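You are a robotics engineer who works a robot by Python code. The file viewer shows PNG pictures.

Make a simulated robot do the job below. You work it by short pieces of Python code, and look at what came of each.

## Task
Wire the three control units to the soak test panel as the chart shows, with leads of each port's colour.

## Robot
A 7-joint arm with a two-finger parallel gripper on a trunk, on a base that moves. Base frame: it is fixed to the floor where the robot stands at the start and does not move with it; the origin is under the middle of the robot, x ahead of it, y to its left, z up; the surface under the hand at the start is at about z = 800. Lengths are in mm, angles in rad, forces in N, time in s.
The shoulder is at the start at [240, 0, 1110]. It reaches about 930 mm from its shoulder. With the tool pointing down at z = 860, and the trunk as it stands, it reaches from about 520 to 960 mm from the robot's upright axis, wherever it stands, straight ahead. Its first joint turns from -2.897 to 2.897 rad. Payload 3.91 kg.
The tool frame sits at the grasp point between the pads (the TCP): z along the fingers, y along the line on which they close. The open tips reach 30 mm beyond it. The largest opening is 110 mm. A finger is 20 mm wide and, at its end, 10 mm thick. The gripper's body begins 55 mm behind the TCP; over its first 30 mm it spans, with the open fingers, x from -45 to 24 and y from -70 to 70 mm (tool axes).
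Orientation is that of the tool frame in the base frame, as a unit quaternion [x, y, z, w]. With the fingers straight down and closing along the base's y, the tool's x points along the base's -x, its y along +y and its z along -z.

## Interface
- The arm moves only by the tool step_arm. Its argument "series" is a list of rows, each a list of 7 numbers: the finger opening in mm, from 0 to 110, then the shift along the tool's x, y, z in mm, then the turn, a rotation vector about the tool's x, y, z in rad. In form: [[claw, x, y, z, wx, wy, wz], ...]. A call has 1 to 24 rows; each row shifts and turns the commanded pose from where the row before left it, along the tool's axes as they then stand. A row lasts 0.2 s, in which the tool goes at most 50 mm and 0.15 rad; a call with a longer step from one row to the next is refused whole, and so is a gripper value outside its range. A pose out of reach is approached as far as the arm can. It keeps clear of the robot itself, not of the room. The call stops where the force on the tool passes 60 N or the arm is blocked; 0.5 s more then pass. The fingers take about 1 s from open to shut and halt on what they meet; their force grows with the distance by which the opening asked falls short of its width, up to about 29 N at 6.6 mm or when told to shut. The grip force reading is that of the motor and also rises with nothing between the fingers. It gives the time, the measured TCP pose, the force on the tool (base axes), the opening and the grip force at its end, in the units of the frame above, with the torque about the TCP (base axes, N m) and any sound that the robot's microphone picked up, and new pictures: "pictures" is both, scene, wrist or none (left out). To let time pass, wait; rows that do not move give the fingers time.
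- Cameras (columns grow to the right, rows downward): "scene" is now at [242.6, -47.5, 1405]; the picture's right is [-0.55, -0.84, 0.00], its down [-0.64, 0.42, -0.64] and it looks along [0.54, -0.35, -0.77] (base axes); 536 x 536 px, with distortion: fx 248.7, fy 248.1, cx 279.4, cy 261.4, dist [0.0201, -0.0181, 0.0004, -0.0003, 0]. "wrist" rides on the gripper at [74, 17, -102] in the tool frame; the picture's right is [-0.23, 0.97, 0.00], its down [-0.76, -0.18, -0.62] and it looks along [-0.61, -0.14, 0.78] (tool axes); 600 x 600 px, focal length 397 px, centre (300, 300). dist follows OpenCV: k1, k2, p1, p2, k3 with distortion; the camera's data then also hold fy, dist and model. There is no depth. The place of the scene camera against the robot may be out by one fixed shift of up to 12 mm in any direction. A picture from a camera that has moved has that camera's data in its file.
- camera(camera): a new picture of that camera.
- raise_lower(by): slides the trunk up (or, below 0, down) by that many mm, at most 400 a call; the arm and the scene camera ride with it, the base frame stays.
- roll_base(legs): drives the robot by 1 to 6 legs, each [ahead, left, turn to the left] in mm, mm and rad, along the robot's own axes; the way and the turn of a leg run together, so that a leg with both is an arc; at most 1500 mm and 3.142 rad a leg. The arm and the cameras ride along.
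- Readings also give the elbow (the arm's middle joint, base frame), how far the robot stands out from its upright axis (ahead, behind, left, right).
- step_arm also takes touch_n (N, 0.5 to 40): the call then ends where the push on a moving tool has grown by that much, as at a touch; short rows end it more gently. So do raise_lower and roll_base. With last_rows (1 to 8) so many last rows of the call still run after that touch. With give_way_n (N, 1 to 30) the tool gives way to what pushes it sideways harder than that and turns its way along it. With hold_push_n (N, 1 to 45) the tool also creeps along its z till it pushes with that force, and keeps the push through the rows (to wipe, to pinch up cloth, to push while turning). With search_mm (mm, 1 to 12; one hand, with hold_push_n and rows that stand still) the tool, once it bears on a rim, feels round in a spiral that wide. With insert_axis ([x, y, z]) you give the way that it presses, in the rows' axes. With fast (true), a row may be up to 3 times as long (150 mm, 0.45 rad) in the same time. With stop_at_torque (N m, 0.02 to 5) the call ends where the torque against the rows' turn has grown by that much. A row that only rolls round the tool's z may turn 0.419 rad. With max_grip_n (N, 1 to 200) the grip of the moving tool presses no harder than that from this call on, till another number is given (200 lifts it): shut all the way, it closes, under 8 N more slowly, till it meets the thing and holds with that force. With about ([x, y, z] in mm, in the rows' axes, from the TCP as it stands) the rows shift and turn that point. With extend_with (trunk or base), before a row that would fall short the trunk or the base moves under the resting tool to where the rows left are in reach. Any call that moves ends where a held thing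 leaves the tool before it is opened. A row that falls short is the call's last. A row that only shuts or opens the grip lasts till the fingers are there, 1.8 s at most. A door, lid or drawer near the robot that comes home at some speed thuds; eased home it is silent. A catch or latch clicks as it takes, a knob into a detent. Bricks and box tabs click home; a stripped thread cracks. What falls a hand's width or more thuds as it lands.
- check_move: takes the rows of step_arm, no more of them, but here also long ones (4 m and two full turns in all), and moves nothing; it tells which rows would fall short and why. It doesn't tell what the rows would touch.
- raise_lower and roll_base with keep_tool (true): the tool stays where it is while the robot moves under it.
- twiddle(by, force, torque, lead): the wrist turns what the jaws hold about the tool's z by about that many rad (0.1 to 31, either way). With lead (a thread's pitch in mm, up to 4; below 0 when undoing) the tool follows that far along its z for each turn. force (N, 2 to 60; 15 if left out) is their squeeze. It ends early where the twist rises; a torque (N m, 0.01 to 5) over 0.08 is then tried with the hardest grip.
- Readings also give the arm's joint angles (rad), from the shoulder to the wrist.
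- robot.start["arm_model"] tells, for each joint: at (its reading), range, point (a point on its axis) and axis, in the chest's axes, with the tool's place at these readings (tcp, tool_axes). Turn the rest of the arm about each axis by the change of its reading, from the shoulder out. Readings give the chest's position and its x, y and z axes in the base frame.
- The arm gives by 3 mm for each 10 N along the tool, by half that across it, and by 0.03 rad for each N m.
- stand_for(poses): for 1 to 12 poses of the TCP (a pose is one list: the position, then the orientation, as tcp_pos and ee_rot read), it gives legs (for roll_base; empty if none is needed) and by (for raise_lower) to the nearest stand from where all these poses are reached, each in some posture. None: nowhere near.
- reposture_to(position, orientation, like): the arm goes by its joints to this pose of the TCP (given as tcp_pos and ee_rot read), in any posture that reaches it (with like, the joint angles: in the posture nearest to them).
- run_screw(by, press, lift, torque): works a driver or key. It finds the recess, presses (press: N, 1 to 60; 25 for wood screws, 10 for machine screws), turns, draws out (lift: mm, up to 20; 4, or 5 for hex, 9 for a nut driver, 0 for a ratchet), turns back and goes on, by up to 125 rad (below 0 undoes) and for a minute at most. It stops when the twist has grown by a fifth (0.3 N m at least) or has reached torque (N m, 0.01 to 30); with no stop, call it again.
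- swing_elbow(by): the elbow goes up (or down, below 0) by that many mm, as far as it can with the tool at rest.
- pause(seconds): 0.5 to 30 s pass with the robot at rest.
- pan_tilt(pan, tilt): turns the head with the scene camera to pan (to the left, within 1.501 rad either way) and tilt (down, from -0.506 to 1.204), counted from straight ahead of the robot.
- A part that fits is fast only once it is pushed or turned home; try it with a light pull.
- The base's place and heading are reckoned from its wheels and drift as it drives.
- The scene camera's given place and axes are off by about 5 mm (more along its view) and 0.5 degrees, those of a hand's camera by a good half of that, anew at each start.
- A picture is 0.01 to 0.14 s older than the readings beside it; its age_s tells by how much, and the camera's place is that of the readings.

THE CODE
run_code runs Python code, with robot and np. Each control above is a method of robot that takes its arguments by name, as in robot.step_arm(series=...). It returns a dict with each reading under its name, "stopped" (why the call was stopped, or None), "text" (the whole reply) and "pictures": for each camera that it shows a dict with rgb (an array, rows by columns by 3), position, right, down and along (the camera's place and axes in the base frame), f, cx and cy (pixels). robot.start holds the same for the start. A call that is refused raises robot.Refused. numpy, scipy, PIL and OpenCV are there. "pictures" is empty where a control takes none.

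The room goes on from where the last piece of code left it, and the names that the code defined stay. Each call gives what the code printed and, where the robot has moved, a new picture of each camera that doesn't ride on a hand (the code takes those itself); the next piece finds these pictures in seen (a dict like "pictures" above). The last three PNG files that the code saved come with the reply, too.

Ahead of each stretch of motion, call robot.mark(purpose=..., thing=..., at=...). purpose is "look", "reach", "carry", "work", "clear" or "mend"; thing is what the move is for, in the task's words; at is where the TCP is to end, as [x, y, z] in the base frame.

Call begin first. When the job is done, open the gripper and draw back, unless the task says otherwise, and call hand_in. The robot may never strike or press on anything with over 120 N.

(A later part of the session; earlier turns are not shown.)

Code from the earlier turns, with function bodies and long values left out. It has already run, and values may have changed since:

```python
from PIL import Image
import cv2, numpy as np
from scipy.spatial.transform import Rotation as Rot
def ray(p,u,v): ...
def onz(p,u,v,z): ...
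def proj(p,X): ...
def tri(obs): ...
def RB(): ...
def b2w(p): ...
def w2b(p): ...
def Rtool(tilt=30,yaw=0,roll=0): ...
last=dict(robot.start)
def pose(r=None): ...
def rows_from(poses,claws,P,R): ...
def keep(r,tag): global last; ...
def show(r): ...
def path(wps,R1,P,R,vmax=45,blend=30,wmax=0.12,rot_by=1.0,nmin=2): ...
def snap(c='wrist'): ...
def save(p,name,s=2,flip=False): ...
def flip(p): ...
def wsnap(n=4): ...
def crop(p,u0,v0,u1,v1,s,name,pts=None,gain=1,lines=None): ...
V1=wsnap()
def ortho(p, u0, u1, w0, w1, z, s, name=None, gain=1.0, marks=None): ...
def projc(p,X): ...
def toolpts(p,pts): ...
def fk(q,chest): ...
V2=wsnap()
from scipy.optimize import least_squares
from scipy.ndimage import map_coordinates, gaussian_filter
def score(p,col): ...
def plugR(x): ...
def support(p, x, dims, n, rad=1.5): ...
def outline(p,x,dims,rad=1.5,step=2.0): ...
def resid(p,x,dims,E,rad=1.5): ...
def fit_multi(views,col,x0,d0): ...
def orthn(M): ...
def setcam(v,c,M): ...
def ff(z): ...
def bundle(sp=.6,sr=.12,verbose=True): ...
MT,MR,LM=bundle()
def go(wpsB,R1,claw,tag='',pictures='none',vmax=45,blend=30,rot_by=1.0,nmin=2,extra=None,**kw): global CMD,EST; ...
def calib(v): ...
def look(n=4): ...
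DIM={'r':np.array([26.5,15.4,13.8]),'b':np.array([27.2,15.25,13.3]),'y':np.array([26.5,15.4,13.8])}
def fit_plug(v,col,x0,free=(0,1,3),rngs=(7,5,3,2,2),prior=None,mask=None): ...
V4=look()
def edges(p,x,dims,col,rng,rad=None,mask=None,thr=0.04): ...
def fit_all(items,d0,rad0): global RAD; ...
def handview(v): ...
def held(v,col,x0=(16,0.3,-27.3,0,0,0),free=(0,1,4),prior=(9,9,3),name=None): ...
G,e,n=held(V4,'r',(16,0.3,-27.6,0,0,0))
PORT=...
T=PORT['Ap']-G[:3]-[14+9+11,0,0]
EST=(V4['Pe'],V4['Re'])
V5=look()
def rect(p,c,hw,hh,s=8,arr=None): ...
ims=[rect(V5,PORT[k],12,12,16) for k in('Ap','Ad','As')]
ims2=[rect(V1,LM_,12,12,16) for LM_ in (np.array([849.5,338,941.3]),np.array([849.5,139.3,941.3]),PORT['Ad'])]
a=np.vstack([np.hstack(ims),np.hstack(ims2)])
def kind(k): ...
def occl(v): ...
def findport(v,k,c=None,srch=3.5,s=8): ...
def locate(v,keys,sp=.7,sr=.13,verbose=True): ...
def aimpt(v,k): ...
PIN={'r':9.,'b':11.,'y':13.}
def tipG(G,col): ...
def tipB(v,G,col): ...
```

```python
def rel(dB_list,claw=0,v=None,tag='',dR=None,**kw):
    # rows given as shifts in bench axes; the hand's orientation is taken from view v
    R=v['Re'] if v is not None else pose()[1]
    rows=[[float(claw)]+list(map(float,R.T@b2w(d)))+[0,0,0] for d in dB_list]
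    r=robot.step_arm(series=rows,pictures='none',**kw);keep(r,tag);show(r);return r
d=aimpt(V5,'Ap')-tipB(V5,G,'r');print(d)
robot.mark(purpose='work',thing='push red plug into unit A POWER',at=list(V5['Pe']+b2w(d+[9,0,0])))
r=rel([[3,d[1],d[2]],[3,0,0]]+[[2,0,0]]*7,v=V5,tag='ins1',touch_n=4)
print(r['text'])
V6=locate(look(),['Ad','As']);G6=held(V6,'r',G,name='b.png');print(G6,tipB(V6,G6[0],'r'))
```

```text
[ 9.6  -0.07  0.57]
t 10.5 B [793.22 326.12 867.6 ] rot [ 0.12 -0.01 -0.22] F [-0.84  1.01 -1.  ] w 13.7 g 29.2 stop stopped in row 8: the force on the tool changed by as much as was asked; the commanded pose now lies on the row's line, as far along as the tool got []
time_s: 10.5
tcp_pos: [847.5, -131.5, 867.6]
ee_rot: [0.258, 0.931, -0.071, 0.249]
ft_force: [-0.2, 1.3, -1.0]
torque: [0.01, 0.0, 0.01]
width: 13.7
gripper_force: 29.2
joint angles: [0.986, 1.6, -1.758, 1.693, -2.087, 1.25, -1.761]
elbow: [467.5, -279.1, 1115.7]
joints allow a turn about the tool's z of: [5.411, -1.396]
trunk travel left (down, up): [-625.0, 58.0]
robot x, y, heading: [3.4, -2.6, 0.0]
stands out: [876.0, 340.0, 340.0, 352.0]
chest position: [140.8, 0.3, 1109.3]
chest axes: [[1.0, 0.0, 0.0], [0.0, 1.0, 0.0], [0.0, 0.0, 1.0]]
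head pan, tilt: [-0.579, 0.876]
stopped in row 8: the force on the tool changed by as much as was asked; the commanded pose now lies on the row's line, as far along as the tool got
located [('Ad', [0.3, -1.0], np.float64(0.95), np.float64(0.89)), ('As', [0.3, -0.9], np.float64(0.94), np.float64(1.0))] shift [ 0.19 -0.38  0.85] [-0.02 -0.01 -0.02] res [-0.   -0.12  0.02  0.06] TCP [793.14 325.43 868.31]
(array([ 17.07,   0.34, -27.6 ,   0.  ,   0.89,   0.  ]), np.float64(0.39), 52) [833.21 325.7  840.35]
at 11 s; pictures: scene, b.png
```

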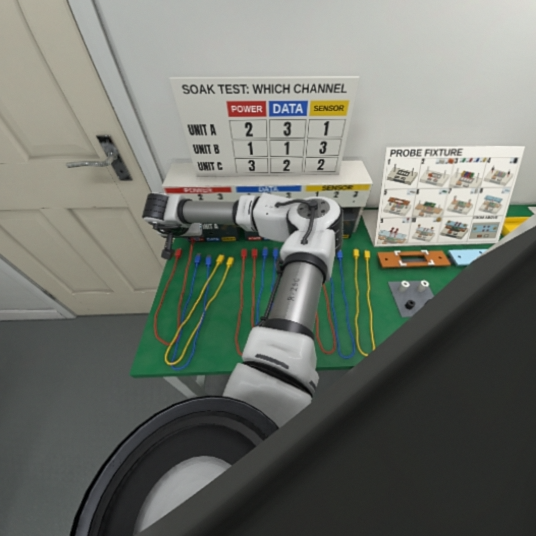

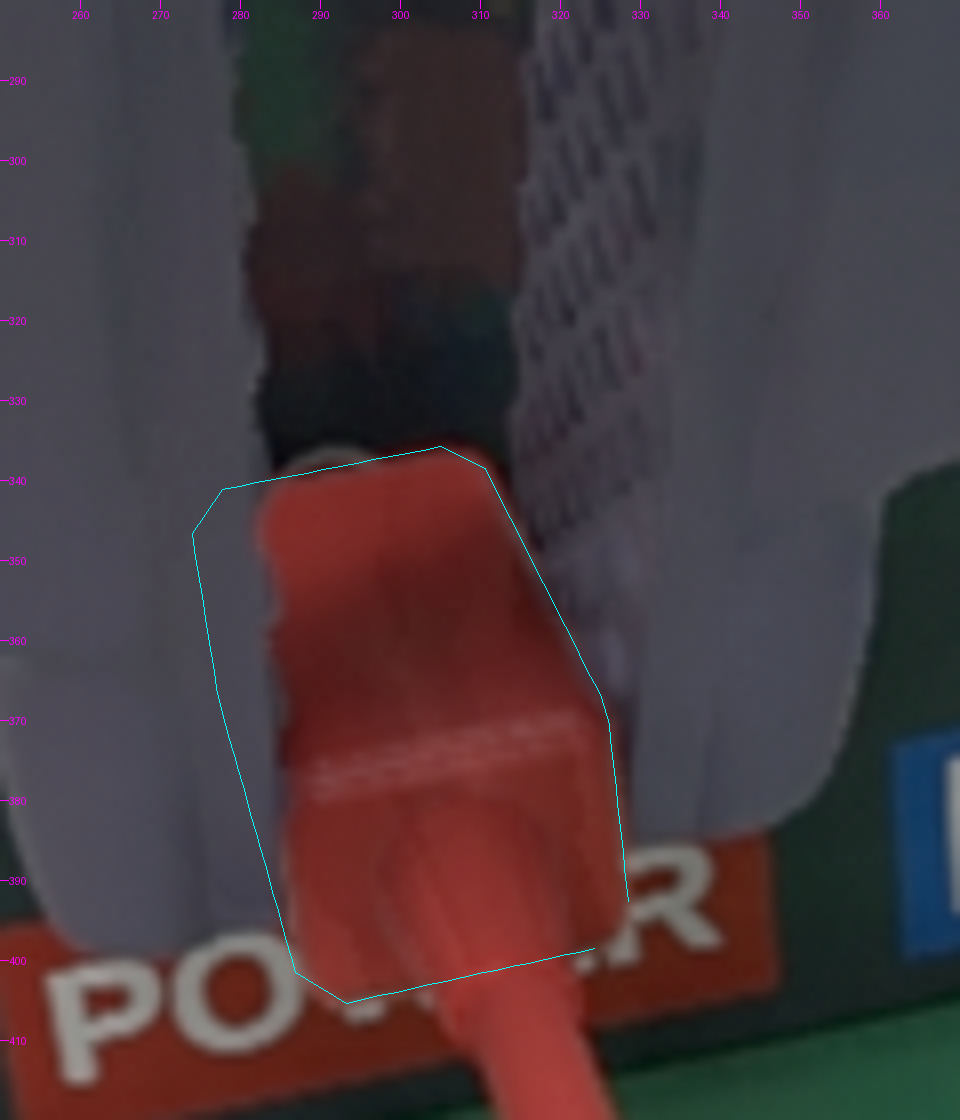

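```python
r=rel([[1.5,0,0]]*8,v=V6,tag='ins1b',touch_n=22)
print(r['text'])
V7=locate(look(),['Ad','As']);G7=held(V7,'r',G,name='b.png');print(G7,tipB(V7,G7[0],'r'))
```

```text
t 12.3 B [800.08 324.43 869.2 ] rot [ 0.07  0.72 -0.24] F [-12.31  -1.48   0.4 ] w 13.7 g 29.1 stop None ['heard: snap']
time_s: 12.3
tcp_pos: [852.5, -136.5, 869.2]
ee_rot: [0.258, 0.932, -0.069, 0.243]
ft_force: [-11.3, 5.1, 0.4]
torque: [0.09, 0.25, -0.02]
width: 13.7
gripper_force: 29.1
joint angles: [0.974, 1.599, -1.754, 1.656, -2.066, 1.244, -1.791]
elbow: [471.3, -276.9, 1110.1]
joints allow a turn about the tool's z of: [5.411, -1.396]
trunk travel left (down, up): [-625.0, 58.0]
robot x, y, heading: [3.3, -2.6, 0.0]
stands out: [882.0, 340.0, 340.0, 349.0]
chest position: [139.8, 0.3, 1111.2]
chest axes: [[1.0, 0.0, 0.0008], [0.0, 1.0, -0.0003], [-0.0008, 0.0003, 1.0]]
head pan, tilt: [-0.579, 0.876]
heard: snap
located [('Ad', [-0.6, 0.8], np.float64(0.96), np.float64(1.0)), ('As', [-0.5, 0.8], np.float64(0.94), np.float64(1.0))] shift [-0.18  0.66 -0.61] [ 0.03 -0.    0.  ] res [-0.07  0.06  0.03 -0.01] TCP [799.99 325.39 868.88]
(array([ 16.75,   0.26, -27.6 ,   0.  ,   0.26,   0.  ]), np.float64(0.51), 53) [839.39 325.57 840.68]
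at 12 s; pictures: scene, b.png
```

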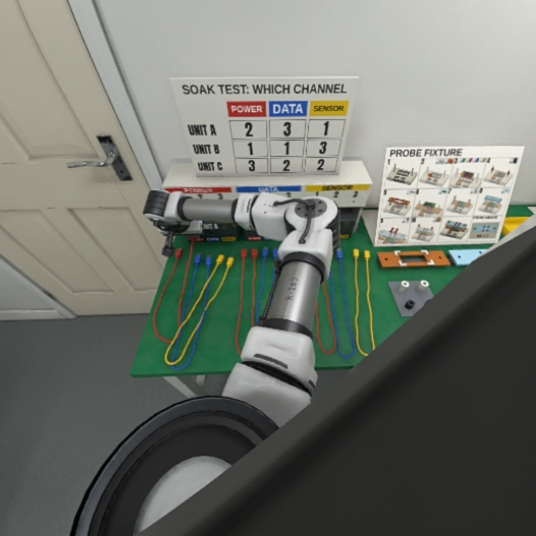

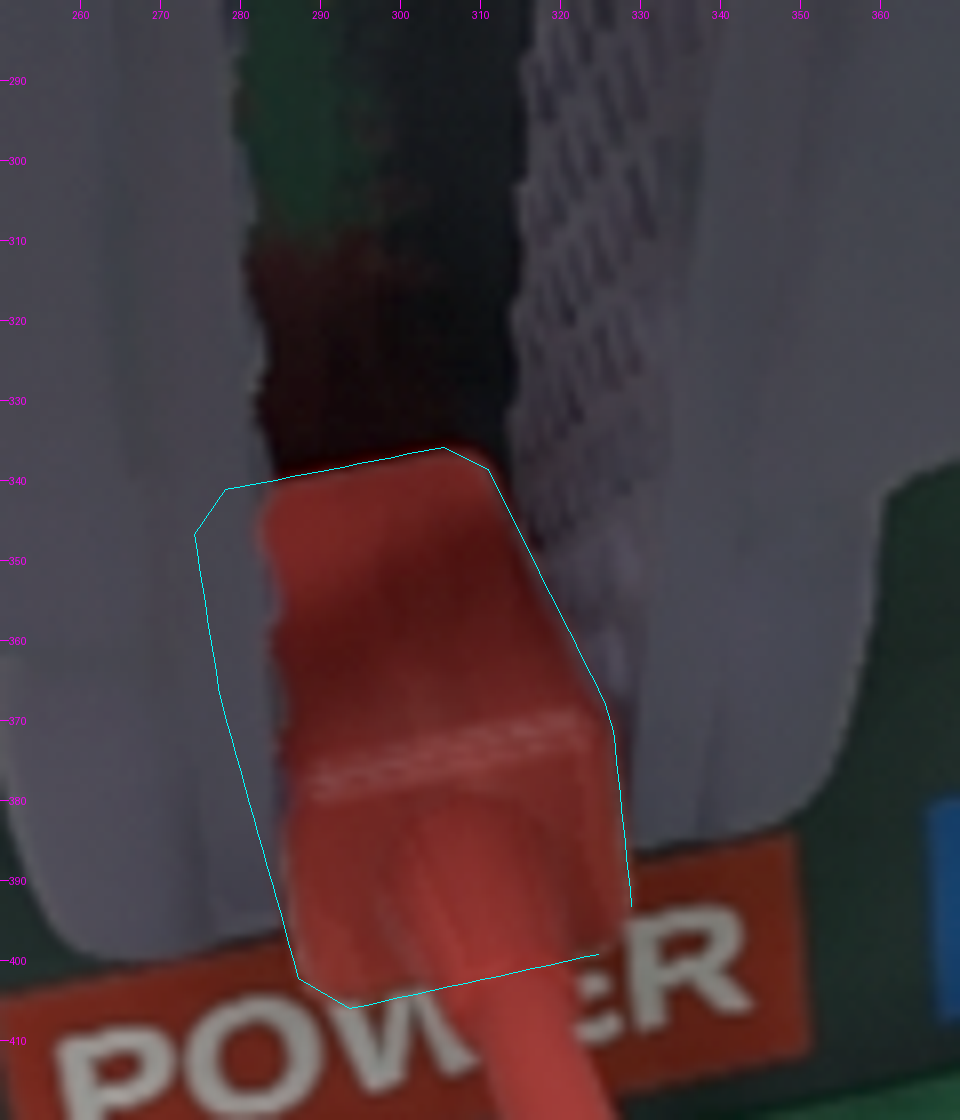

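```python
robot.mark(purpose='work',thing='light pull on red plug in unit A POWER',at=list(V7['Pe']))
r=rel([[-3.2,0,0],[-3,0,0],[0,0,0],[0,0,0]],v=V7,tag='pull1')
print(r['text'])
V8=locate(look(),['Ad','As']);G8=held(V8,'r',G);print(G8,tipB(V8,G8[0],'r'))
save(V8,'w.png')
```

```text
t 13.3 B [799.91 324.32 868.9 ] rot [ 0.04  0.13 -0.2 ] F [-0.88  0.29  0.1 ] w 13.7 g 28.9 stop None []
time_s: 13.3
tcp_pos: [852.3, -136.5, 868.9]
ee_rot: [0.258, 0.931, -0.07, 0.248]
ft_force: [-0.6, 0.7, 0.1]
mean force: [-0.75, 0.97, -0.54]
torque: [0.0, 0.05, 0.0]
width: 13.7
gripper_force: 28.9
joint angles: [0.977, 1.599, -1.758, 1.669, -2.08, 1.241, -1.777]
elbow: [472.5, -280.9, 1113.5]
joints allow a turn about the tool's z of: [5.411, -1.396]
trunk travel left (down, up): [-625.0, 58.0]
robot x, y, heading: [3.4, -2.6, 0.0]
stands out: [882.0, 340.0, 340.0, 350.0]
chest position: [140.4, -0.8, 1108.5]
chest axes: [[1.0, -0.0001, 0.0], [0.0001, 1.0, -0.0001], [0.0, 0.0001, 1.0]]
head pan, tilt: [-0.579, 0.876]
located [('Ad', [-0.6, -0.1], np.float64(0.95), np.float64(1.0)), ('As', [-0.5, -0.0], np.float64(0.95), np.float64(1.0))] shift [-0.    0.57  0.07] [ 0.   -0.   -0.01] res [-0.12 -0.    0.07  0.01] TCP [799.94 325.24 868.34]
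(array([ 16.91,   0.25, -27.6 ,   0.  ,   0.6 ,   0.  ]), np.float64(0.25), 51) [839.77 325.41 840.39]
at 13 s; pictures: scene, w.png
```

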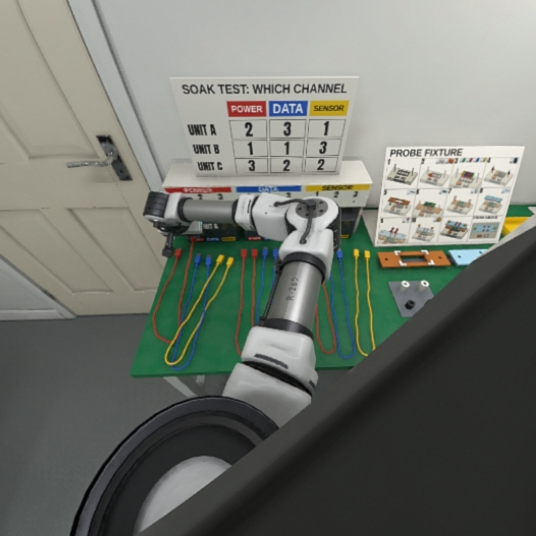

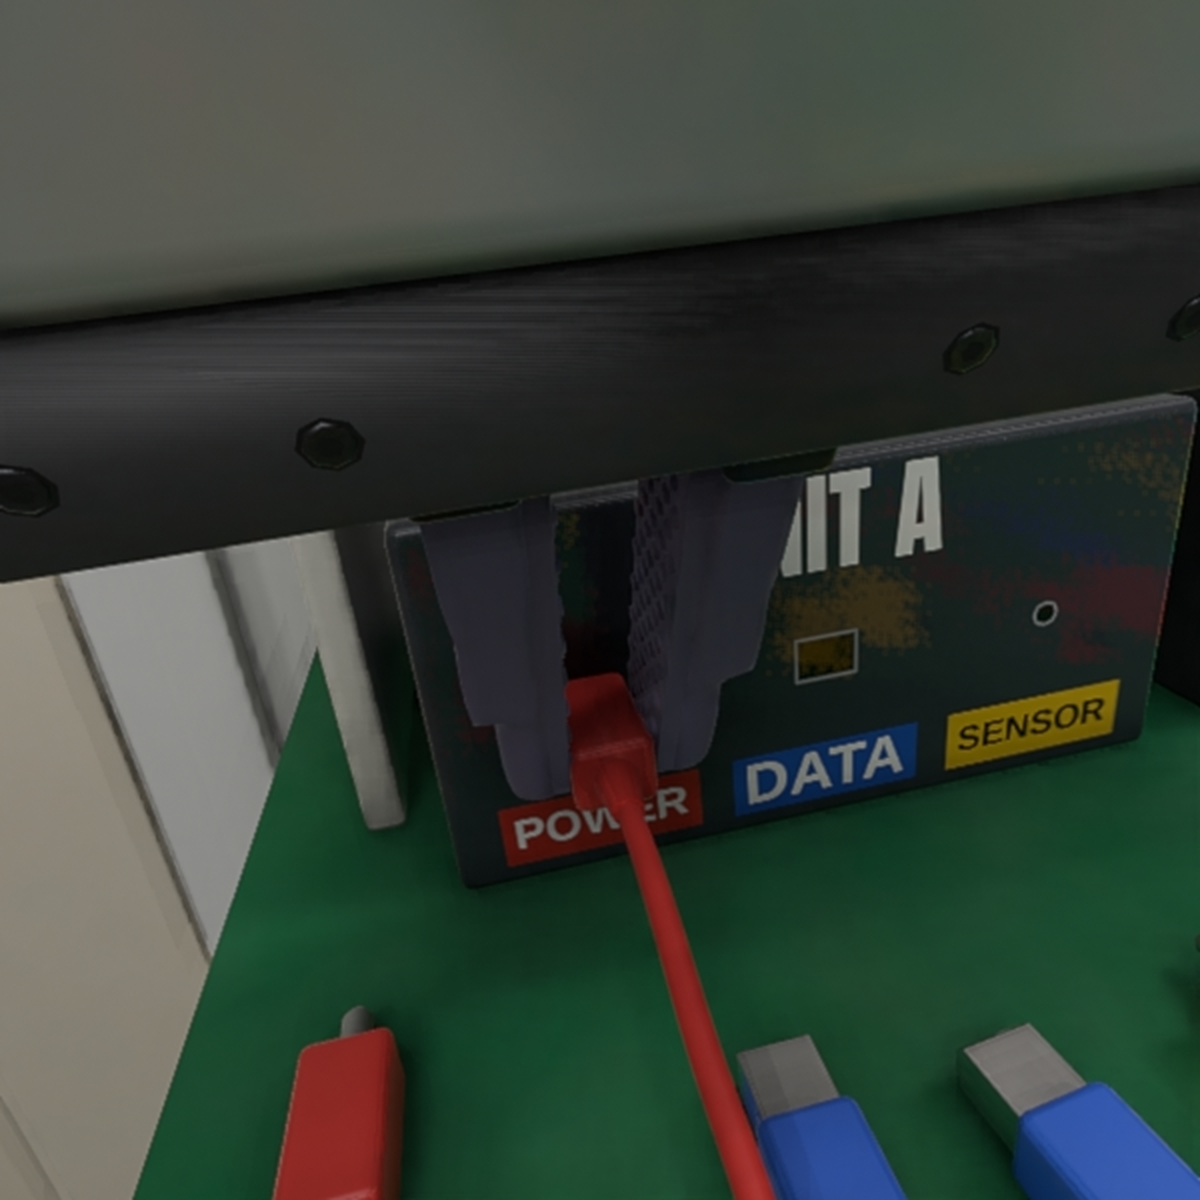

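```python
r=rel([[-2,0,0],[0,0,0],[0,0,0],[0,0,0]],v=V7,tag='pull1');print(w2b(r['mean force']))
V9=locate(look(),['Ad','As'])
F=w2b(r['mean force'])[0]
def gpose(x,dw=0,back=16,z=832.2):
    a=np.radians(x[3]);f=np.array([np.cos(a),np.sin(a),0]);l=np.array([-np.sin(a),np.cos(a),0])
    return np.array([x[0],x[1],z])-back*f+dw*l,f
PL={'rA1':[776.8,377.2,805,-.6,0,0],'bA1':[746,311,805,0,0,0],'bA2':[738.1,275.6,805,6,0,0],'yA1':[745.5,240.5,805,-16,0,0]}
def leave_to(v,x,opening,tag,up=26,hz=30,mid=None,dw=0):
    global EST,CMD
    P,R=v['Pe'],v['Re'];p=w2b(P);g,f=gpose(x,dw);T=g-14*f+[0,0,hz]
    robot.mark(purpose='clear',thing='let go of the plug',at=list(P))
    keep(robot.step_arm(series=[[opening,0,0,0,0,0,0]],pictures='none'),'open')
    robot.mark(purpose='reach',thing=tag,at=list(b2w(T)))
    w1=p+[-18,0,up];EST=(P,R)
    wps=[w1]+(mid if mid is not None else [np.array([T[0],T[1],max(w1[2]-8,T[2]+10)])])+[T]
    return go(wps,Rtool(30,x[3]),opening,tag,vmax=30,blend=22)
if F>1.5 and w2b(V9['Pe'])[0]>799:
    leave_to(V9,PL['bA2'],19.5,'blue lead plug for unit A DATA',dw=1)
    V=locate(look(),['Ap','Ad','As','Bp']);x,e,n=fit_plug(V,'b',PL['bA2']);print(x,e,n)
    crop(V,100,200,600,600,2.5,'a.png',lines=[[o[2] for o in outline(V,x,DIM['b'])]],gain=1.4)
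```

```text
t 14.2 B [800.9  325.39 868.2 ] rot [-0.07 -0.23 -0.25] F [ 4.47  2.47 -0.6 ] w 13.7 g 28.9 stop None []
[ 5.12  2.45 -0.44]
located [('Ad', [0.7, 0.0], np.float64(0.96), np.float64(1.0)), ('As', [1.0, 0.1], np.float64(0.94), np.float64(1.0))] shift [-0.46 -0.44  0.23] [-0.    0.01 -0.05] res [-0.05 -0.04  0.09  0.03] TCP [799.93 325.09 867.98]
t 17.0 B [704.53 274.11 863.4 ] rot [-3.    0.35 -4.91] F [-0.19  1.29 -0.7 ] w 19.8 g 0.1 stop None []
located [('Ad', [0.6, -0.2], np.float64(0.95), np.float64(1.0)), ('Bp', [0.6, 0.2], np.float64(0.9), np.float64(1.0))] shift [ 0.14 -0.49  0.05] [ 0.05 -0.04 -0.05] res [ 0.06 -0.12 -0.01  0.1 ] TCP [704.75 272.91 863.05]
[738.63 276.23 805.     5.29   0.     0.  ] 0.23 70
at 17 s; pictures: scene, a.png
```

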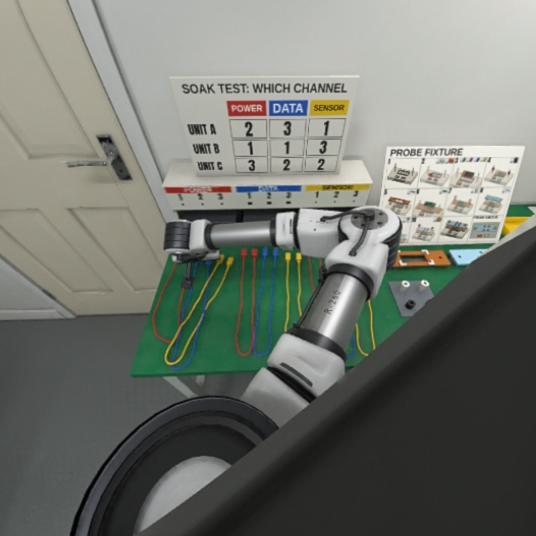

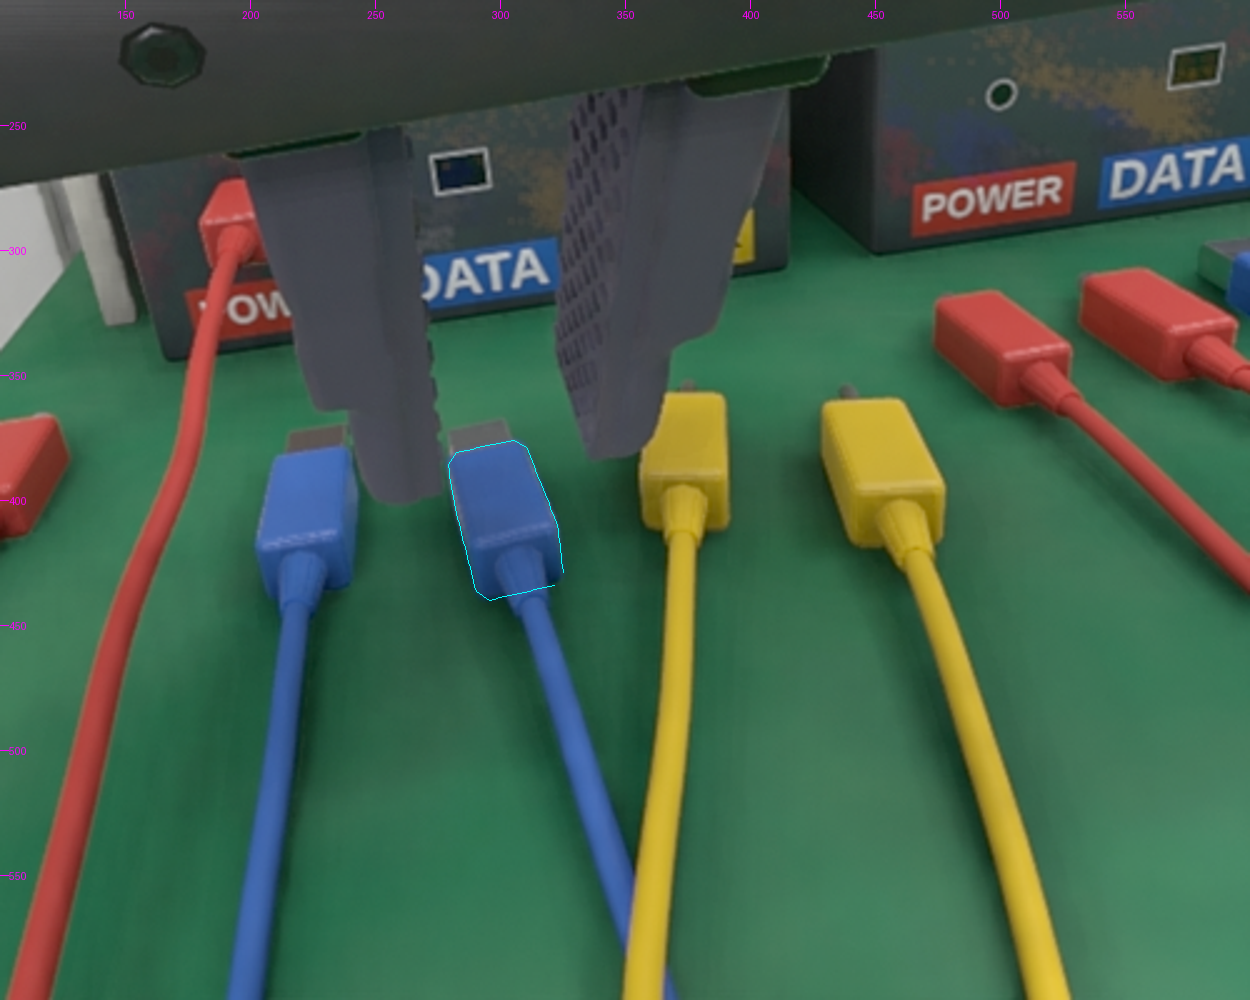

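```python
def show(r):
    P,R=pose(r)
    print('t',r['time_s'],'B',w2b(P),'F',w2b(r.get('mean force',r['ft_force'])).round(1),'w',r['width'],'stop',(r['stopped'] or '')[:60], [l for l in r['text'].split('\n') if 'heard' in l])
ALLP=list(PORT);USED={'Ap'}
def loc(verbose=False,skip=()):
    v=locate(look(),[k for k in ALLP if k not in USED and k not in skip],verbose=False)
    print('  view TCP',w2b(v['Pe']),'read',w2b(v['P']),'ports',{k:o[1].round(1).tolist() for k,o in v['ports'].items()})
    return v
def grab(v,x,col,opening,tag,dw=0,via=None,name='b.png'):
    global EST
    g,f=gpose(x,dw);EST=(v['Pe'],v['Re'])
    robot.mark(purpose='reach',thing=tag,at=list(b2w(g)))
    r=go((via or [])+[g],Rtool(30,x[3]),opening,'down',vmax=9,blend=8,touch_n=5,extra=[[0,0,0,0,0,0,0]])
    v=loc()
    # plug height in the hand from the bench height
    Rg=v['Re']@Rtool().T
    G0=np.r_[w2b(Rg.T@(b2w(x[:3])-v['Pe'])),0,0,0];G0[1]=.3
    G,e,n=held(v,col,G0,name=name);print('  expected',G0[:3],'held',G,e,n)
    return v,G
def carry(v,G,col,k,tag,via=None,stand=10,vmax=18,blend=18,rot_by=.9):
    global EST
    T=PORT[k]-tipG(G*[1,1,1,0,0,0],col)-[stand,0,0];p=w2b(v['Pe']);EST=(v['Pe'],v['Re'])
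    robot.mark(purpose='carry',thing=tag,at=list(b2w(T)))
    if via is None: via=[np.array([min(p[0]+2,T[0]-8),p[1]+.15*(T[1]-p[1]),T[2]-7])]
    go(via+[T],Rtool(),0,'carry',vmax=vmax,blend=blend,rot_by=rot_by)
    v=loc();G2,e,n=held(v,col,G,name='b.png');print('  held',G2,e,n)
    d=aimpt(v,k)-tipB(v,G2,col);print('  to port',d,'hand turn',np.degrees(Rot.from_matrix(RB().T@v['Re']@Rtool().T@RB()).as_rotvec()))
    return v,G2,d
V,G=grab(V,x,'b',19.5,'blue lead plug for unit A DATA',dw=.7)
if last['stopped'] is None and 12.5<last['width']<15:
    V,G,d=carry(V,G,'b','Ad','blue lead plug to unit A DATA')
crop(V,100,200,600,600,2.5,'a.png',gain=1.4)
```

```text
t 19.7 B [723.12 275.65 833.5 ] F [-0.1  0.9  0.5] w 14.0 stop  []
  view TCP [723.21 275.86 833.48] read [723.12 275.65 833.5 ] ports {}
  expected [ 15.38   0.3  -28.49] held [ 17.23  -0.18 -28.49   0.    -1.45   0.  ] 0.34 56
t 21.4 B [777.21 274.71 869.7 ] F [-0.4 -0.5 -0.8] w 14.0 stop  []
  view TCP [776.97 274.11 869.19] read [777.21 274.71 869.7 ] ports {'Bp': [0.7, 0.6]}
  held [ 13.42   0.37 -28.49   0.    -3.68   0.  ] 0.29 56
  to port [14.02 -0.89 -1.52] hand turn [-0.2  -0.31 -0.16]
at 21 s; pictures: scene, b.png, a.png
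```

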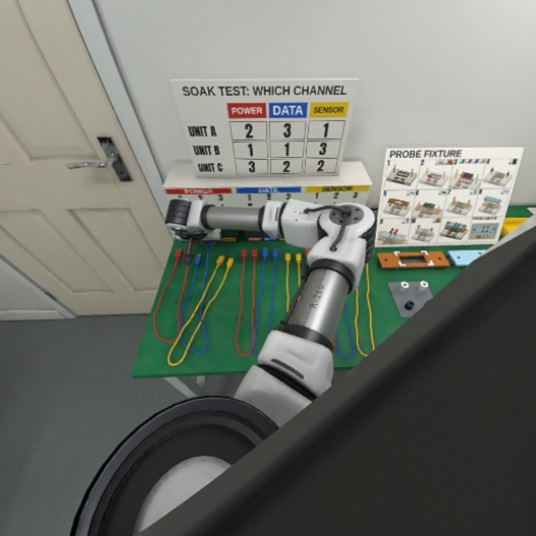

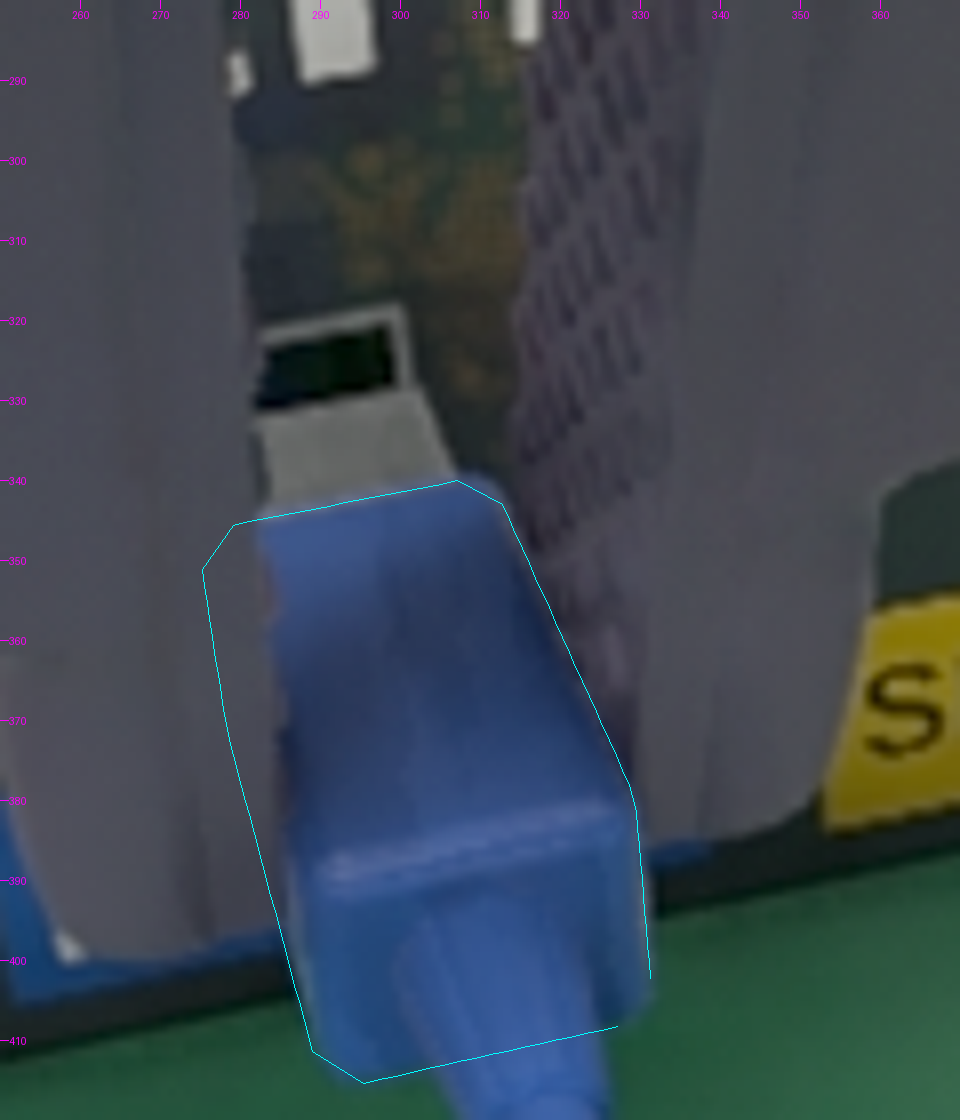

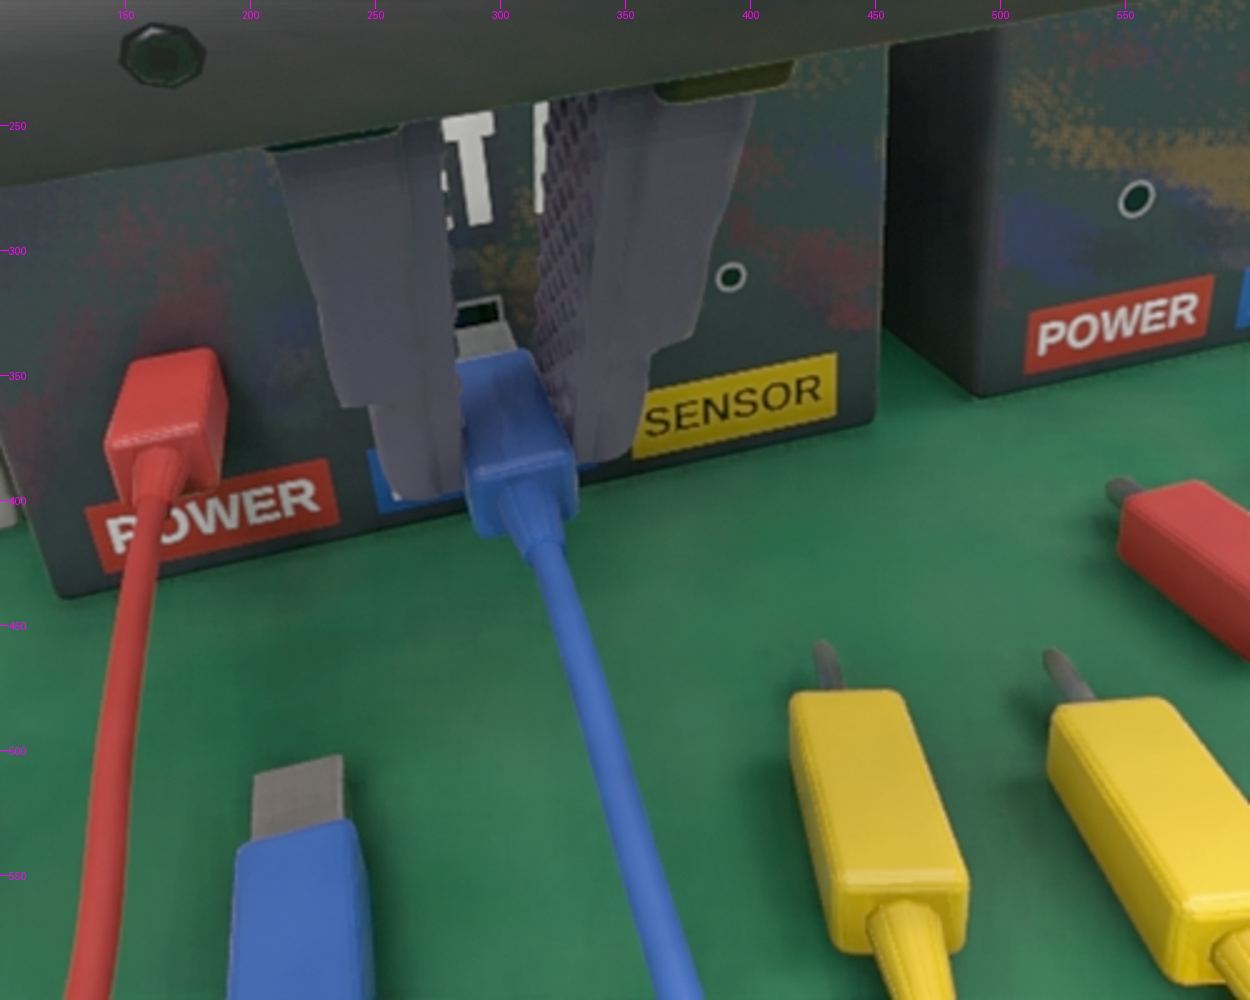

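```python
def occl(v):
    h=handview(v);m=np.zeros((600,600),np.uint8);w=(v['width']+1.8)/2;R=Rtool()
    for s in(-1,1):
        for z0,z1,t0,t1,hx in((8,30,9.5,9.5,9.8),(-45,11,15.5,13.5,9.8)):
            pts=[(x,s*(w-.1+d*t),z) for x in(-hx,hx) for z,t in((z0,t0),(z1,t1)) for d in(0,1)]
            q=projc(h,np.array(pts)@R.T);cv2.fillConvexPoly(m,cv2.convexHull((q*16).astype(np.int32)),1,shift=4)
    cv2.fillConvexPoly(m,np.array([[0,0],[600,0],[600,195],[0,292]],np.int32),1)
    if v['width']<16:
        pts=np.array([(a,b,c) for a in(-12,31) for b in(-8,8) for c in(-36,-20.5)]);q=projc(h,pts@RB().T);cv2.fillConvexPoly(m,cv2.convexHull((q*16).astype(np.int32)),1,shift=4)
    v['occh']=cv2.dilate(m,np.ones((3,3),np.uint8))
    a=v['rgb'].astype(float);r,g,b=a[...,0],a[...,1],a[...,2]
    m|=((r>g*1.9)&(r>55)).astype(np.uint8)|((b>r*1.9)&(b>85)).astype(np.uint8)|((r>b*2.2)&(r>110)).astype(np.uint8)
    return cv2.dilate(m,np.ones((3,3),np.uint8))
def mncc(I,Vis,Tm,M0,srch,s,minf=.3,minc=.75):
    cc=lambda A,B:cv2.matchTemplate(A.astype(np.float32),B.astype(np.float32),cv2.TM_CCORR).astype(float)
    N=cc(Vis,M0)+1e-6;sI=cc(I*Vis,M0);sT=cc(Vis,Tm*M0)
    ncc=(cc(I*Vis,Tm*M0)-sI*sT/N)/np.sqrt(np.maximum((cc(I*I*Vis,M0)-sI**2/N)*(cc(Vis,Tm*Tm*M0)-sT**2/N),1e-3))
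    fr=N/M0.sum();ncc[fr<minf]=0
    i,j=np.unravel_index(np.argmax(ncc),ncc.shape)
    if i in(0,ncc.shape[0]-1) or j in(0,ncc.shape[1]-1) or ncc[i,j]<minc: return None
    pk=lambda a,b,c_:np.clip(.5*(a-c_)/(a-2*b+c_-1e-9),-.5,.5)
    return -((j+pk(*ncc[i,j-1:j+2]))/s-srch),-((i+pk(*ncc[i-1:i+2,j]))/s-srch),round(float(ncc[i,j]),2),round(float(fr[i,j]),2)
LAB=np.array([-0.1,0,-28.9]);LW,LH=45.3,15.2
def findlabel(v,k,srch=3.5,s=5):
    c=PORT[k]+LAB
    if 'occ' not in v: v['occ']=occl(v)
    q=projc(v,b2w(c))[0]
    if not(8<q[0]<592 and 8<q[1]<592): return None
    hw,hh=25,10
    Y,Z=np.meshgrid((np.arange(int(2*hw*s))+.5)/s-hw,(np.arange(int(2*hh*s))+.5)/s-hh)
    d=np.maximum(abs(Y)-LW/2,abs(Z)-LH/2);pxmm=np.linalg.norm(b2w(c)-v['position'])/396.6
    Tm=gaussian_filter((d<0)*1.,1.0*pxmm*s);M0=(abs(d)<1.6)*1.
    A=rect(v,c,hw+srch,hh+srch,s).astype(float)/100
    I={'r':A[...,0]-A[...,1]*.5,'b':A[...,2]-A[...,0]*.5,'y':A[...,0]}[kind(k)]
    Vis=1.-rect(v,c,hw+srch,hh+srch,s,np.pad(v['occh'][1:-1,1:-1],1,constant_values=1))
    Vis*=rect(v,c,hw+srch,hh+srch,s,np.ones((600,600),np.uint8))
    m=mncc(I,Vis,Tm,M0,srch,s,.6,.8)
    if m is None: return None
    return projc(v,b2w(c+[0,m[0],m[1]]))[0],np.array(m[:2]),m[2],m[3]
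for nm,v in (('V1',V1),('V2',V2),('V5',V5),('V8',V8),('V',V)):
    v.pop('occ',None)
    print(nm,'L',[(k,f[1].round(2).tolist(),f[2],f[3]) for k in ALLP[:9] for f in [findlabel(v,k)] if f])
    print(nm,'P',[(k,f[1].round(2).tolist(),float(f[2]),float(f[3])) for k in ALLP[:9] for f in [findport(v,k)] if f])
a=V['rgb'].copy();a[V['occh']>0]=a[V['occh']>0]*.6+[100,0,100];crop({'rgb':a},180,220,440,440,4,'a.png')
h=handview(V)
for fr,pr in (((0,1,4),(9,9,9)),((0,1,2,4),(9,.3,9,9)),((0,1,2,4),(9,9,9,9))):
    print(held(V,'b',G,free=fr,prior=pr))
print(held(V5,'r',G6[0],free=(0,1,2,4),prior=(9,.3,9,9)))
x1,_,_=fit_plug(V,'b',PL['bA1']);print(x1)
for uv in ((201.2,510),(237.2,502)): print(w2b(onz(V,*uv,809))-x1[:3])
print(projc(h,b2w(G[:3]+plugR(G)@[25.5,-6,4])))
```

```text
V1 L [('Ap', [-0.4, 0.51], 0.96, 1.0), ('Ad', [-0.33, 0.46], 0.94, 1.0), ('As', [-0.09, 0.42], 0.96, 1.0), ('Bp', [-0.14, 0.45], 0.97, 1.0), ('Bd', [0.2, 0.21], 0.94, 0.6), ('Bs', [-0.15, 0.39], 0.98, 0.63), ('Cp', [-0.01, 0.36], 0.97, 1.0), ('Cd', [-0.22, 0.4], 0.95, 0.78)]
V1 P [('Ap', [-0.2, -0.03], 0.79, 1.0), ('Ad', [-0.14, -0.11], 0.89, 1.0), ('As', [-0.13, -0.18], 0.81, 1.0), ('Bp', [-0.31, -0.17], 0.75, 1.0), ('Cp', [-0.27, -0.2], 0.87, 1.0), ('Cd', [-0.57, -0.16], 0.79, 1.0)]
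V2 L [('Ap', [-0.32, 0.26], 0.97, 0.63), ('As', [0.11, 0.41], 0.97, 1.0)]
V2 P [('Ap', [0.02, -0.14], 0.93, 1.0), ('As', [0.06, 0.03], 0.93, 1.0)]
V5 L [('Ad', [0.12, 0.49], 0.97, 0.82), ('As', [0.01, 0.42], 0.97, 1.0)]
V5 P [('Ap', [-0.01, -0.06], 0.95, 0.41), ('Ad', [0.02, 0.02], 0.97, 0.69), ('As', [0.02, 0.03], 0.95, 1.0)]
V8 L [('Ad', [-0.21, 0.42], 0.96, 1.0), ('As', [0.12, 0.46], 0.97, 1.0)]
V8 P [('Ad', [-0.05, -0.01], 0.95, 1.0), ('As', [0.04, 0.01], 0.95, 1.0)]
V L [('As', [0.49, 0.21], 0.96, 0.79), ('Bp', [0.09, 0.37], 0.98, 1.0)]
V P [('As', [0.28, -0.25], 0.96, 0.87), ('Bp', [0.02, 0.02], 0.94, 1.0)]
(array([ 13.42,   0.37, -28.49,   0.  ,  -3.69,   0.  ]), np.float64(0.29), 56)
(array([ 15.62,  -0.04, -30.02,   0.  ,  -5.8 ,   0.  ]), np.float64(0.28), 57)
(array([ 15.67,  -0.05, -30.02,   0.  ,  -5.87,   0.  ]), np.float64(0.37), 59)
(array([ 20.75,  -0.48, -30.29,   0.  ,  -2.47,   0.  ]), np.float64(0.38), 54)
[745.39 311.21 805.    -0.17   0.     0.  ]
[25.52  5.91  4.  ]
[25.14 -6.37  4.  ]
[[302.25 330.12]]
at 21 s; pictures: a.png
```

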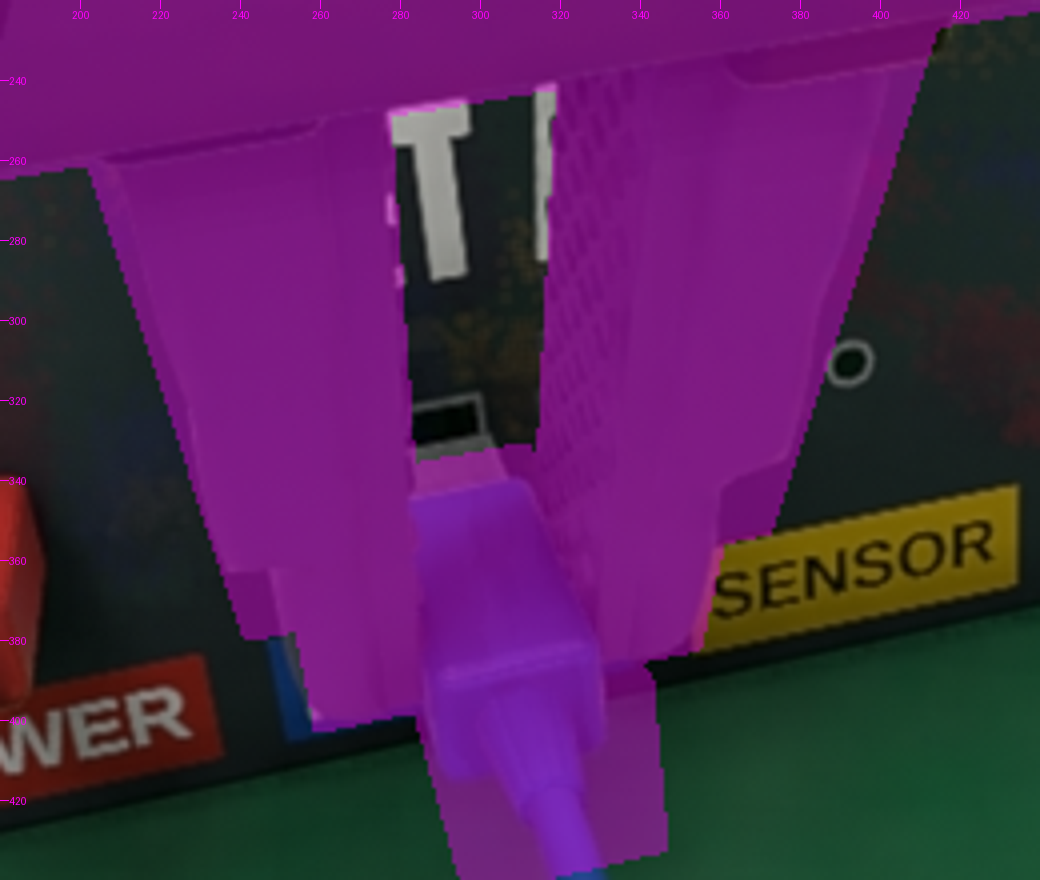

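```python
LAB=np.array([-0.1,0,-28.48]);VLOG=[]
def locate(v,keys,sp=.8,sr=.13,verbose=True):
    ob=[(k,PORT[k],findport(v,k)) for k in keys]+[(k+'L',PORT[k]+LAB,findlabel(v,k)) for k in ALLP[:9]];ob=[o for o in ob if o[2]]
    P0,R0=v['Pe'],v['Re']
    def f(z):
        R=Rot.from_rotvec(np.radians(z[3:])).as_matrix()@R0;c=P0+z[:3]+R@MT;M=R@MR;r=[z[:3]/sp,z[3:]/sr]
        for k,X,o in ob:
            y=M.T@(b2w(X)-c);r.append((300+396.6*y[:2]/y[2]-o[0])/(.6 if k[-1]=='L' else .3 if o[3]>.6 else .5))
        return np.concatenate(r)
    s=least_squares(f,np.zeros(6),loss='soft_l1',f_scale=1.5);z=s.x
    v['Re']=Rot.from_rotvec(np.radians(z[3:])).as_matrix()@R0;v['Pe']=P0+z[:3];setcam(v,v['Pe']+v['Re']@MT,v['Re']@MR)
    v['ports']={k:o for k,_,o in ob};v['res']=np.abs(s.fun[6:]).max() if ob else 0;VLOG.append(v)
    return v
def loc(skip=()):
    v=locate(look(),[k for k in ALLP if k not in USED and k not in skip])
    print('  view TCP',w2b(v['Pe']),'read',w2b(v['P']),list(v['ports']),'res %.1f'%v['res'])
    return v
def shell_edge(h,x):
    out=[];ts=np.arange(-5,5.01,.25);L=h['rgb'].astype(float).mean(2)
    for y in (-5,-4,-3,-2,-1,0,1):
        a,b=projc(h,(x[:3]+np.array([[25.4,y,4],[25.4,y-1,4]])@plugR(x).T)@RB().T);e=(b-a)/np.linalg.norm(b-a);n=np.array([e[1],-e[0]])
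        pts=a+ts[:,None]*n-.5;v=map_coordinates(L,[pts[:,1],pts[:,0]],order=1);g=v[:-6]-v[6:];g=np.abs(g) if g.max()<15 else g;k=np.argmax(g)
        if g[k]<15 or k in(0,len(g)-1): continue
        w=np.clip(g-g[k]*.6,0,None)*(abs(np.arange(len(g))-k)<5);out.append((y,a+n*(ts[3]+.25*(w*np.arange(len(g))).sum()/w.sum()),n))
    return out
def held(v,col,x0,free=(0,1,2,4),prior=(9,.06,.25,4),name=None,y0=.3,z0=None):
    h=handview(v);m=lambda c,n: not(n[0]<-.8 and c[1]<389)
    x=np.array(x0,float);xp=x.copy();xp[1]=y0;xp[4]=0;free=list(free)
    if z0 is not None: xp[2]=z0
    best=None
    for du in (-3,0,3):
        y=x.copy();y[0]+=du
        for rng in (5,3,2,2):
            E=edges(h,y,DIM[col],col,rng,mask=m);SE=shell_edge(h,y) if col=='b' else []
            def f(z):
                t=y.copy();t[free]=z
                se=[2*(projc(h,b2w(t[:3]+plugR(t)@[25.4,yy,4]))[0]-c)@n for yy,c,n in SE]
                return np.r_[resid(h,t,DIM[col],E),se,(t-xp)[free]/np.array(prior)]
            s=least_squares(f,y[free],loss='soft_l1',f_scale=.6);y[free]=s.x
        good=(np.abs(s.fun[:-len(free)])<.9).sum()
        if best is None or good>best[0]: best=(good,y,np.median(np.abs(s.fun)).round(2))
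    good,x,e=best
    if name:
        L=[[o[2] for o in outline(h,x,DIM[col])]]
        if col=='b': L.append(projc(h,(x[:3]+np.array([[25.4,6,4],[25.4,-6,4],[14,-6,4]])@plugR(x).T)@RB().T))
        crop(v,250,290,370,430,7,name,lines=L,gain=1.4)
    return x,e,good
print(held(V5,'r',G6[0]))
print(held(V,'b',G,prior=(9,.06,.6,4)))
G,e,n=held(V,'b',G,name='b.png');print(G,e,n)
V=loc();PIN['b']=11.4
print(aimpt(V,'Ad')-tipB(V,G,'b'),list(V['ports']))
Image.fromarray((255*(rect(V,PORT['Ad'],12,12,24)/255.)**.7).astype(np.uint8)).save('a.png')
```

```text
(array([ 16.79,   0.3 , -27.7 ,   0.  ,   0.43,   0.  ]), np.float64(0.4), np.int64(45))
(array([ 14.24,   0.28, -29.03,   0.  ,  -6.34,   0.  ]), np.float64(0.52), np.int64(57))
[ 14.04   0.29 -28.85   0.    -6.1    0.  ] 0.51 57
  view TCP [777.42 273.6  869.2 ] read [777.21 274.71 869.7 ] ['As', 'Bp', 'AsL', 'BpL'] res 0.9
[12.65 -0.32 -2.26] ['As', 'Bp', 'AsL', 'BpL']
at 21 s; pictures: b.png, a.png
```

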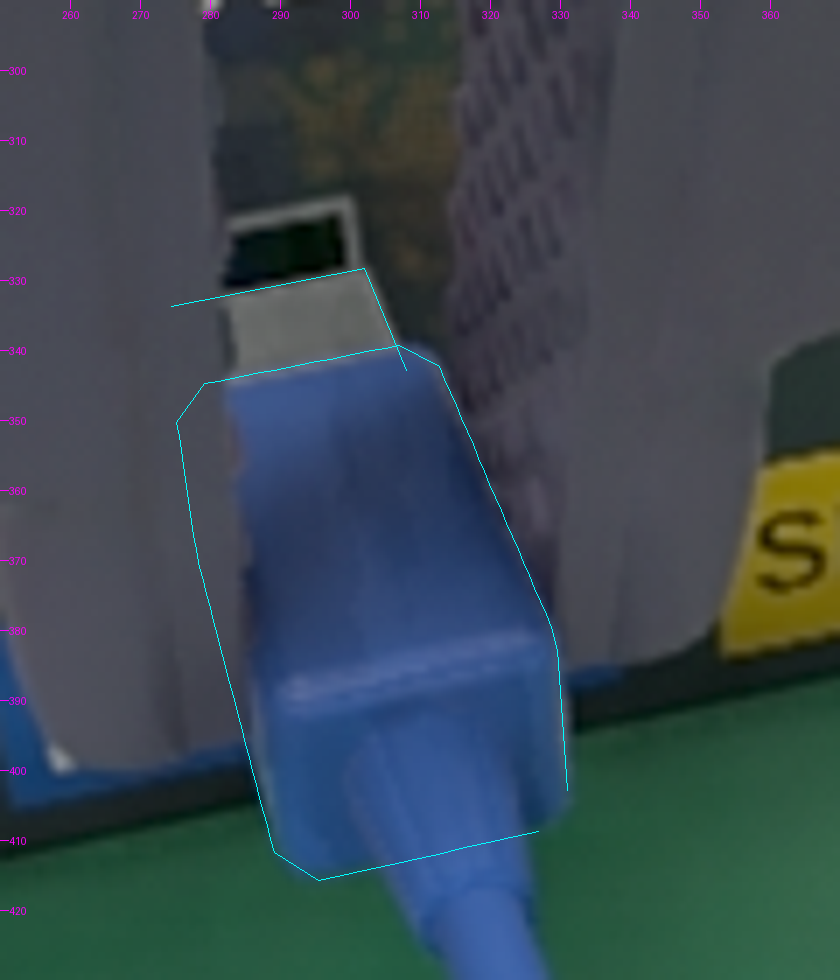

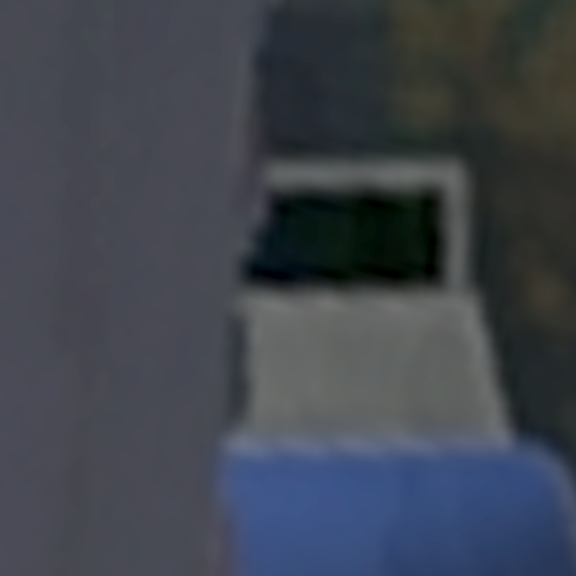

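```python
def align(v,G,col,k,tag,stand=3):
    global EST
    R1=Rtool(30+G[4]);Rg=R1@Rtool().T
    T=aimpt(v,k)-[stand,0,0]-w2b(Rg@b2w(tipG(G,col)));EST=(v['Pe'],v['Re'])
    robot.mark(purpose='carry',thing=tag,at=list(b2w(T)))
    go([T],R1,0,'align',vmax=6,nmin=3)
    v=loc();G2,e,n=held(v,col,G,name='b.png');print('  held',G2,e,n)
    d=aimpt(v,k)-tipB(v,G2,col);print('  to port',d,'plug turn',np.degrees(Rot.from_matrix(RB().T@v['Re']@Rtool().T@RB()@plugR(G2)).as_rotvec()))
    return v,G2,d
V,G,d=align(V,G,'b','Ad','blue lead plug to unit A DATA')
```

```text
t 22.4 B [790.82 273.48 870.7 ] F [-0.5  0.9 -0.6] w 14.0 stop  []
  view TCP [789.96 272.93 870.51] read [790.82 273.48 870.7 ] ['As', 'Bp', 'AsL', 'BpL'] res 1.1
  held [ 14.08   0.27 -28.83   0.    -6.15   0.  ] 0.28 62
  to port [3.31 0.23 0.77] plug turn [ 0.06  0.17 -0.11]
at 22 s; pictures: scene, b.png
```

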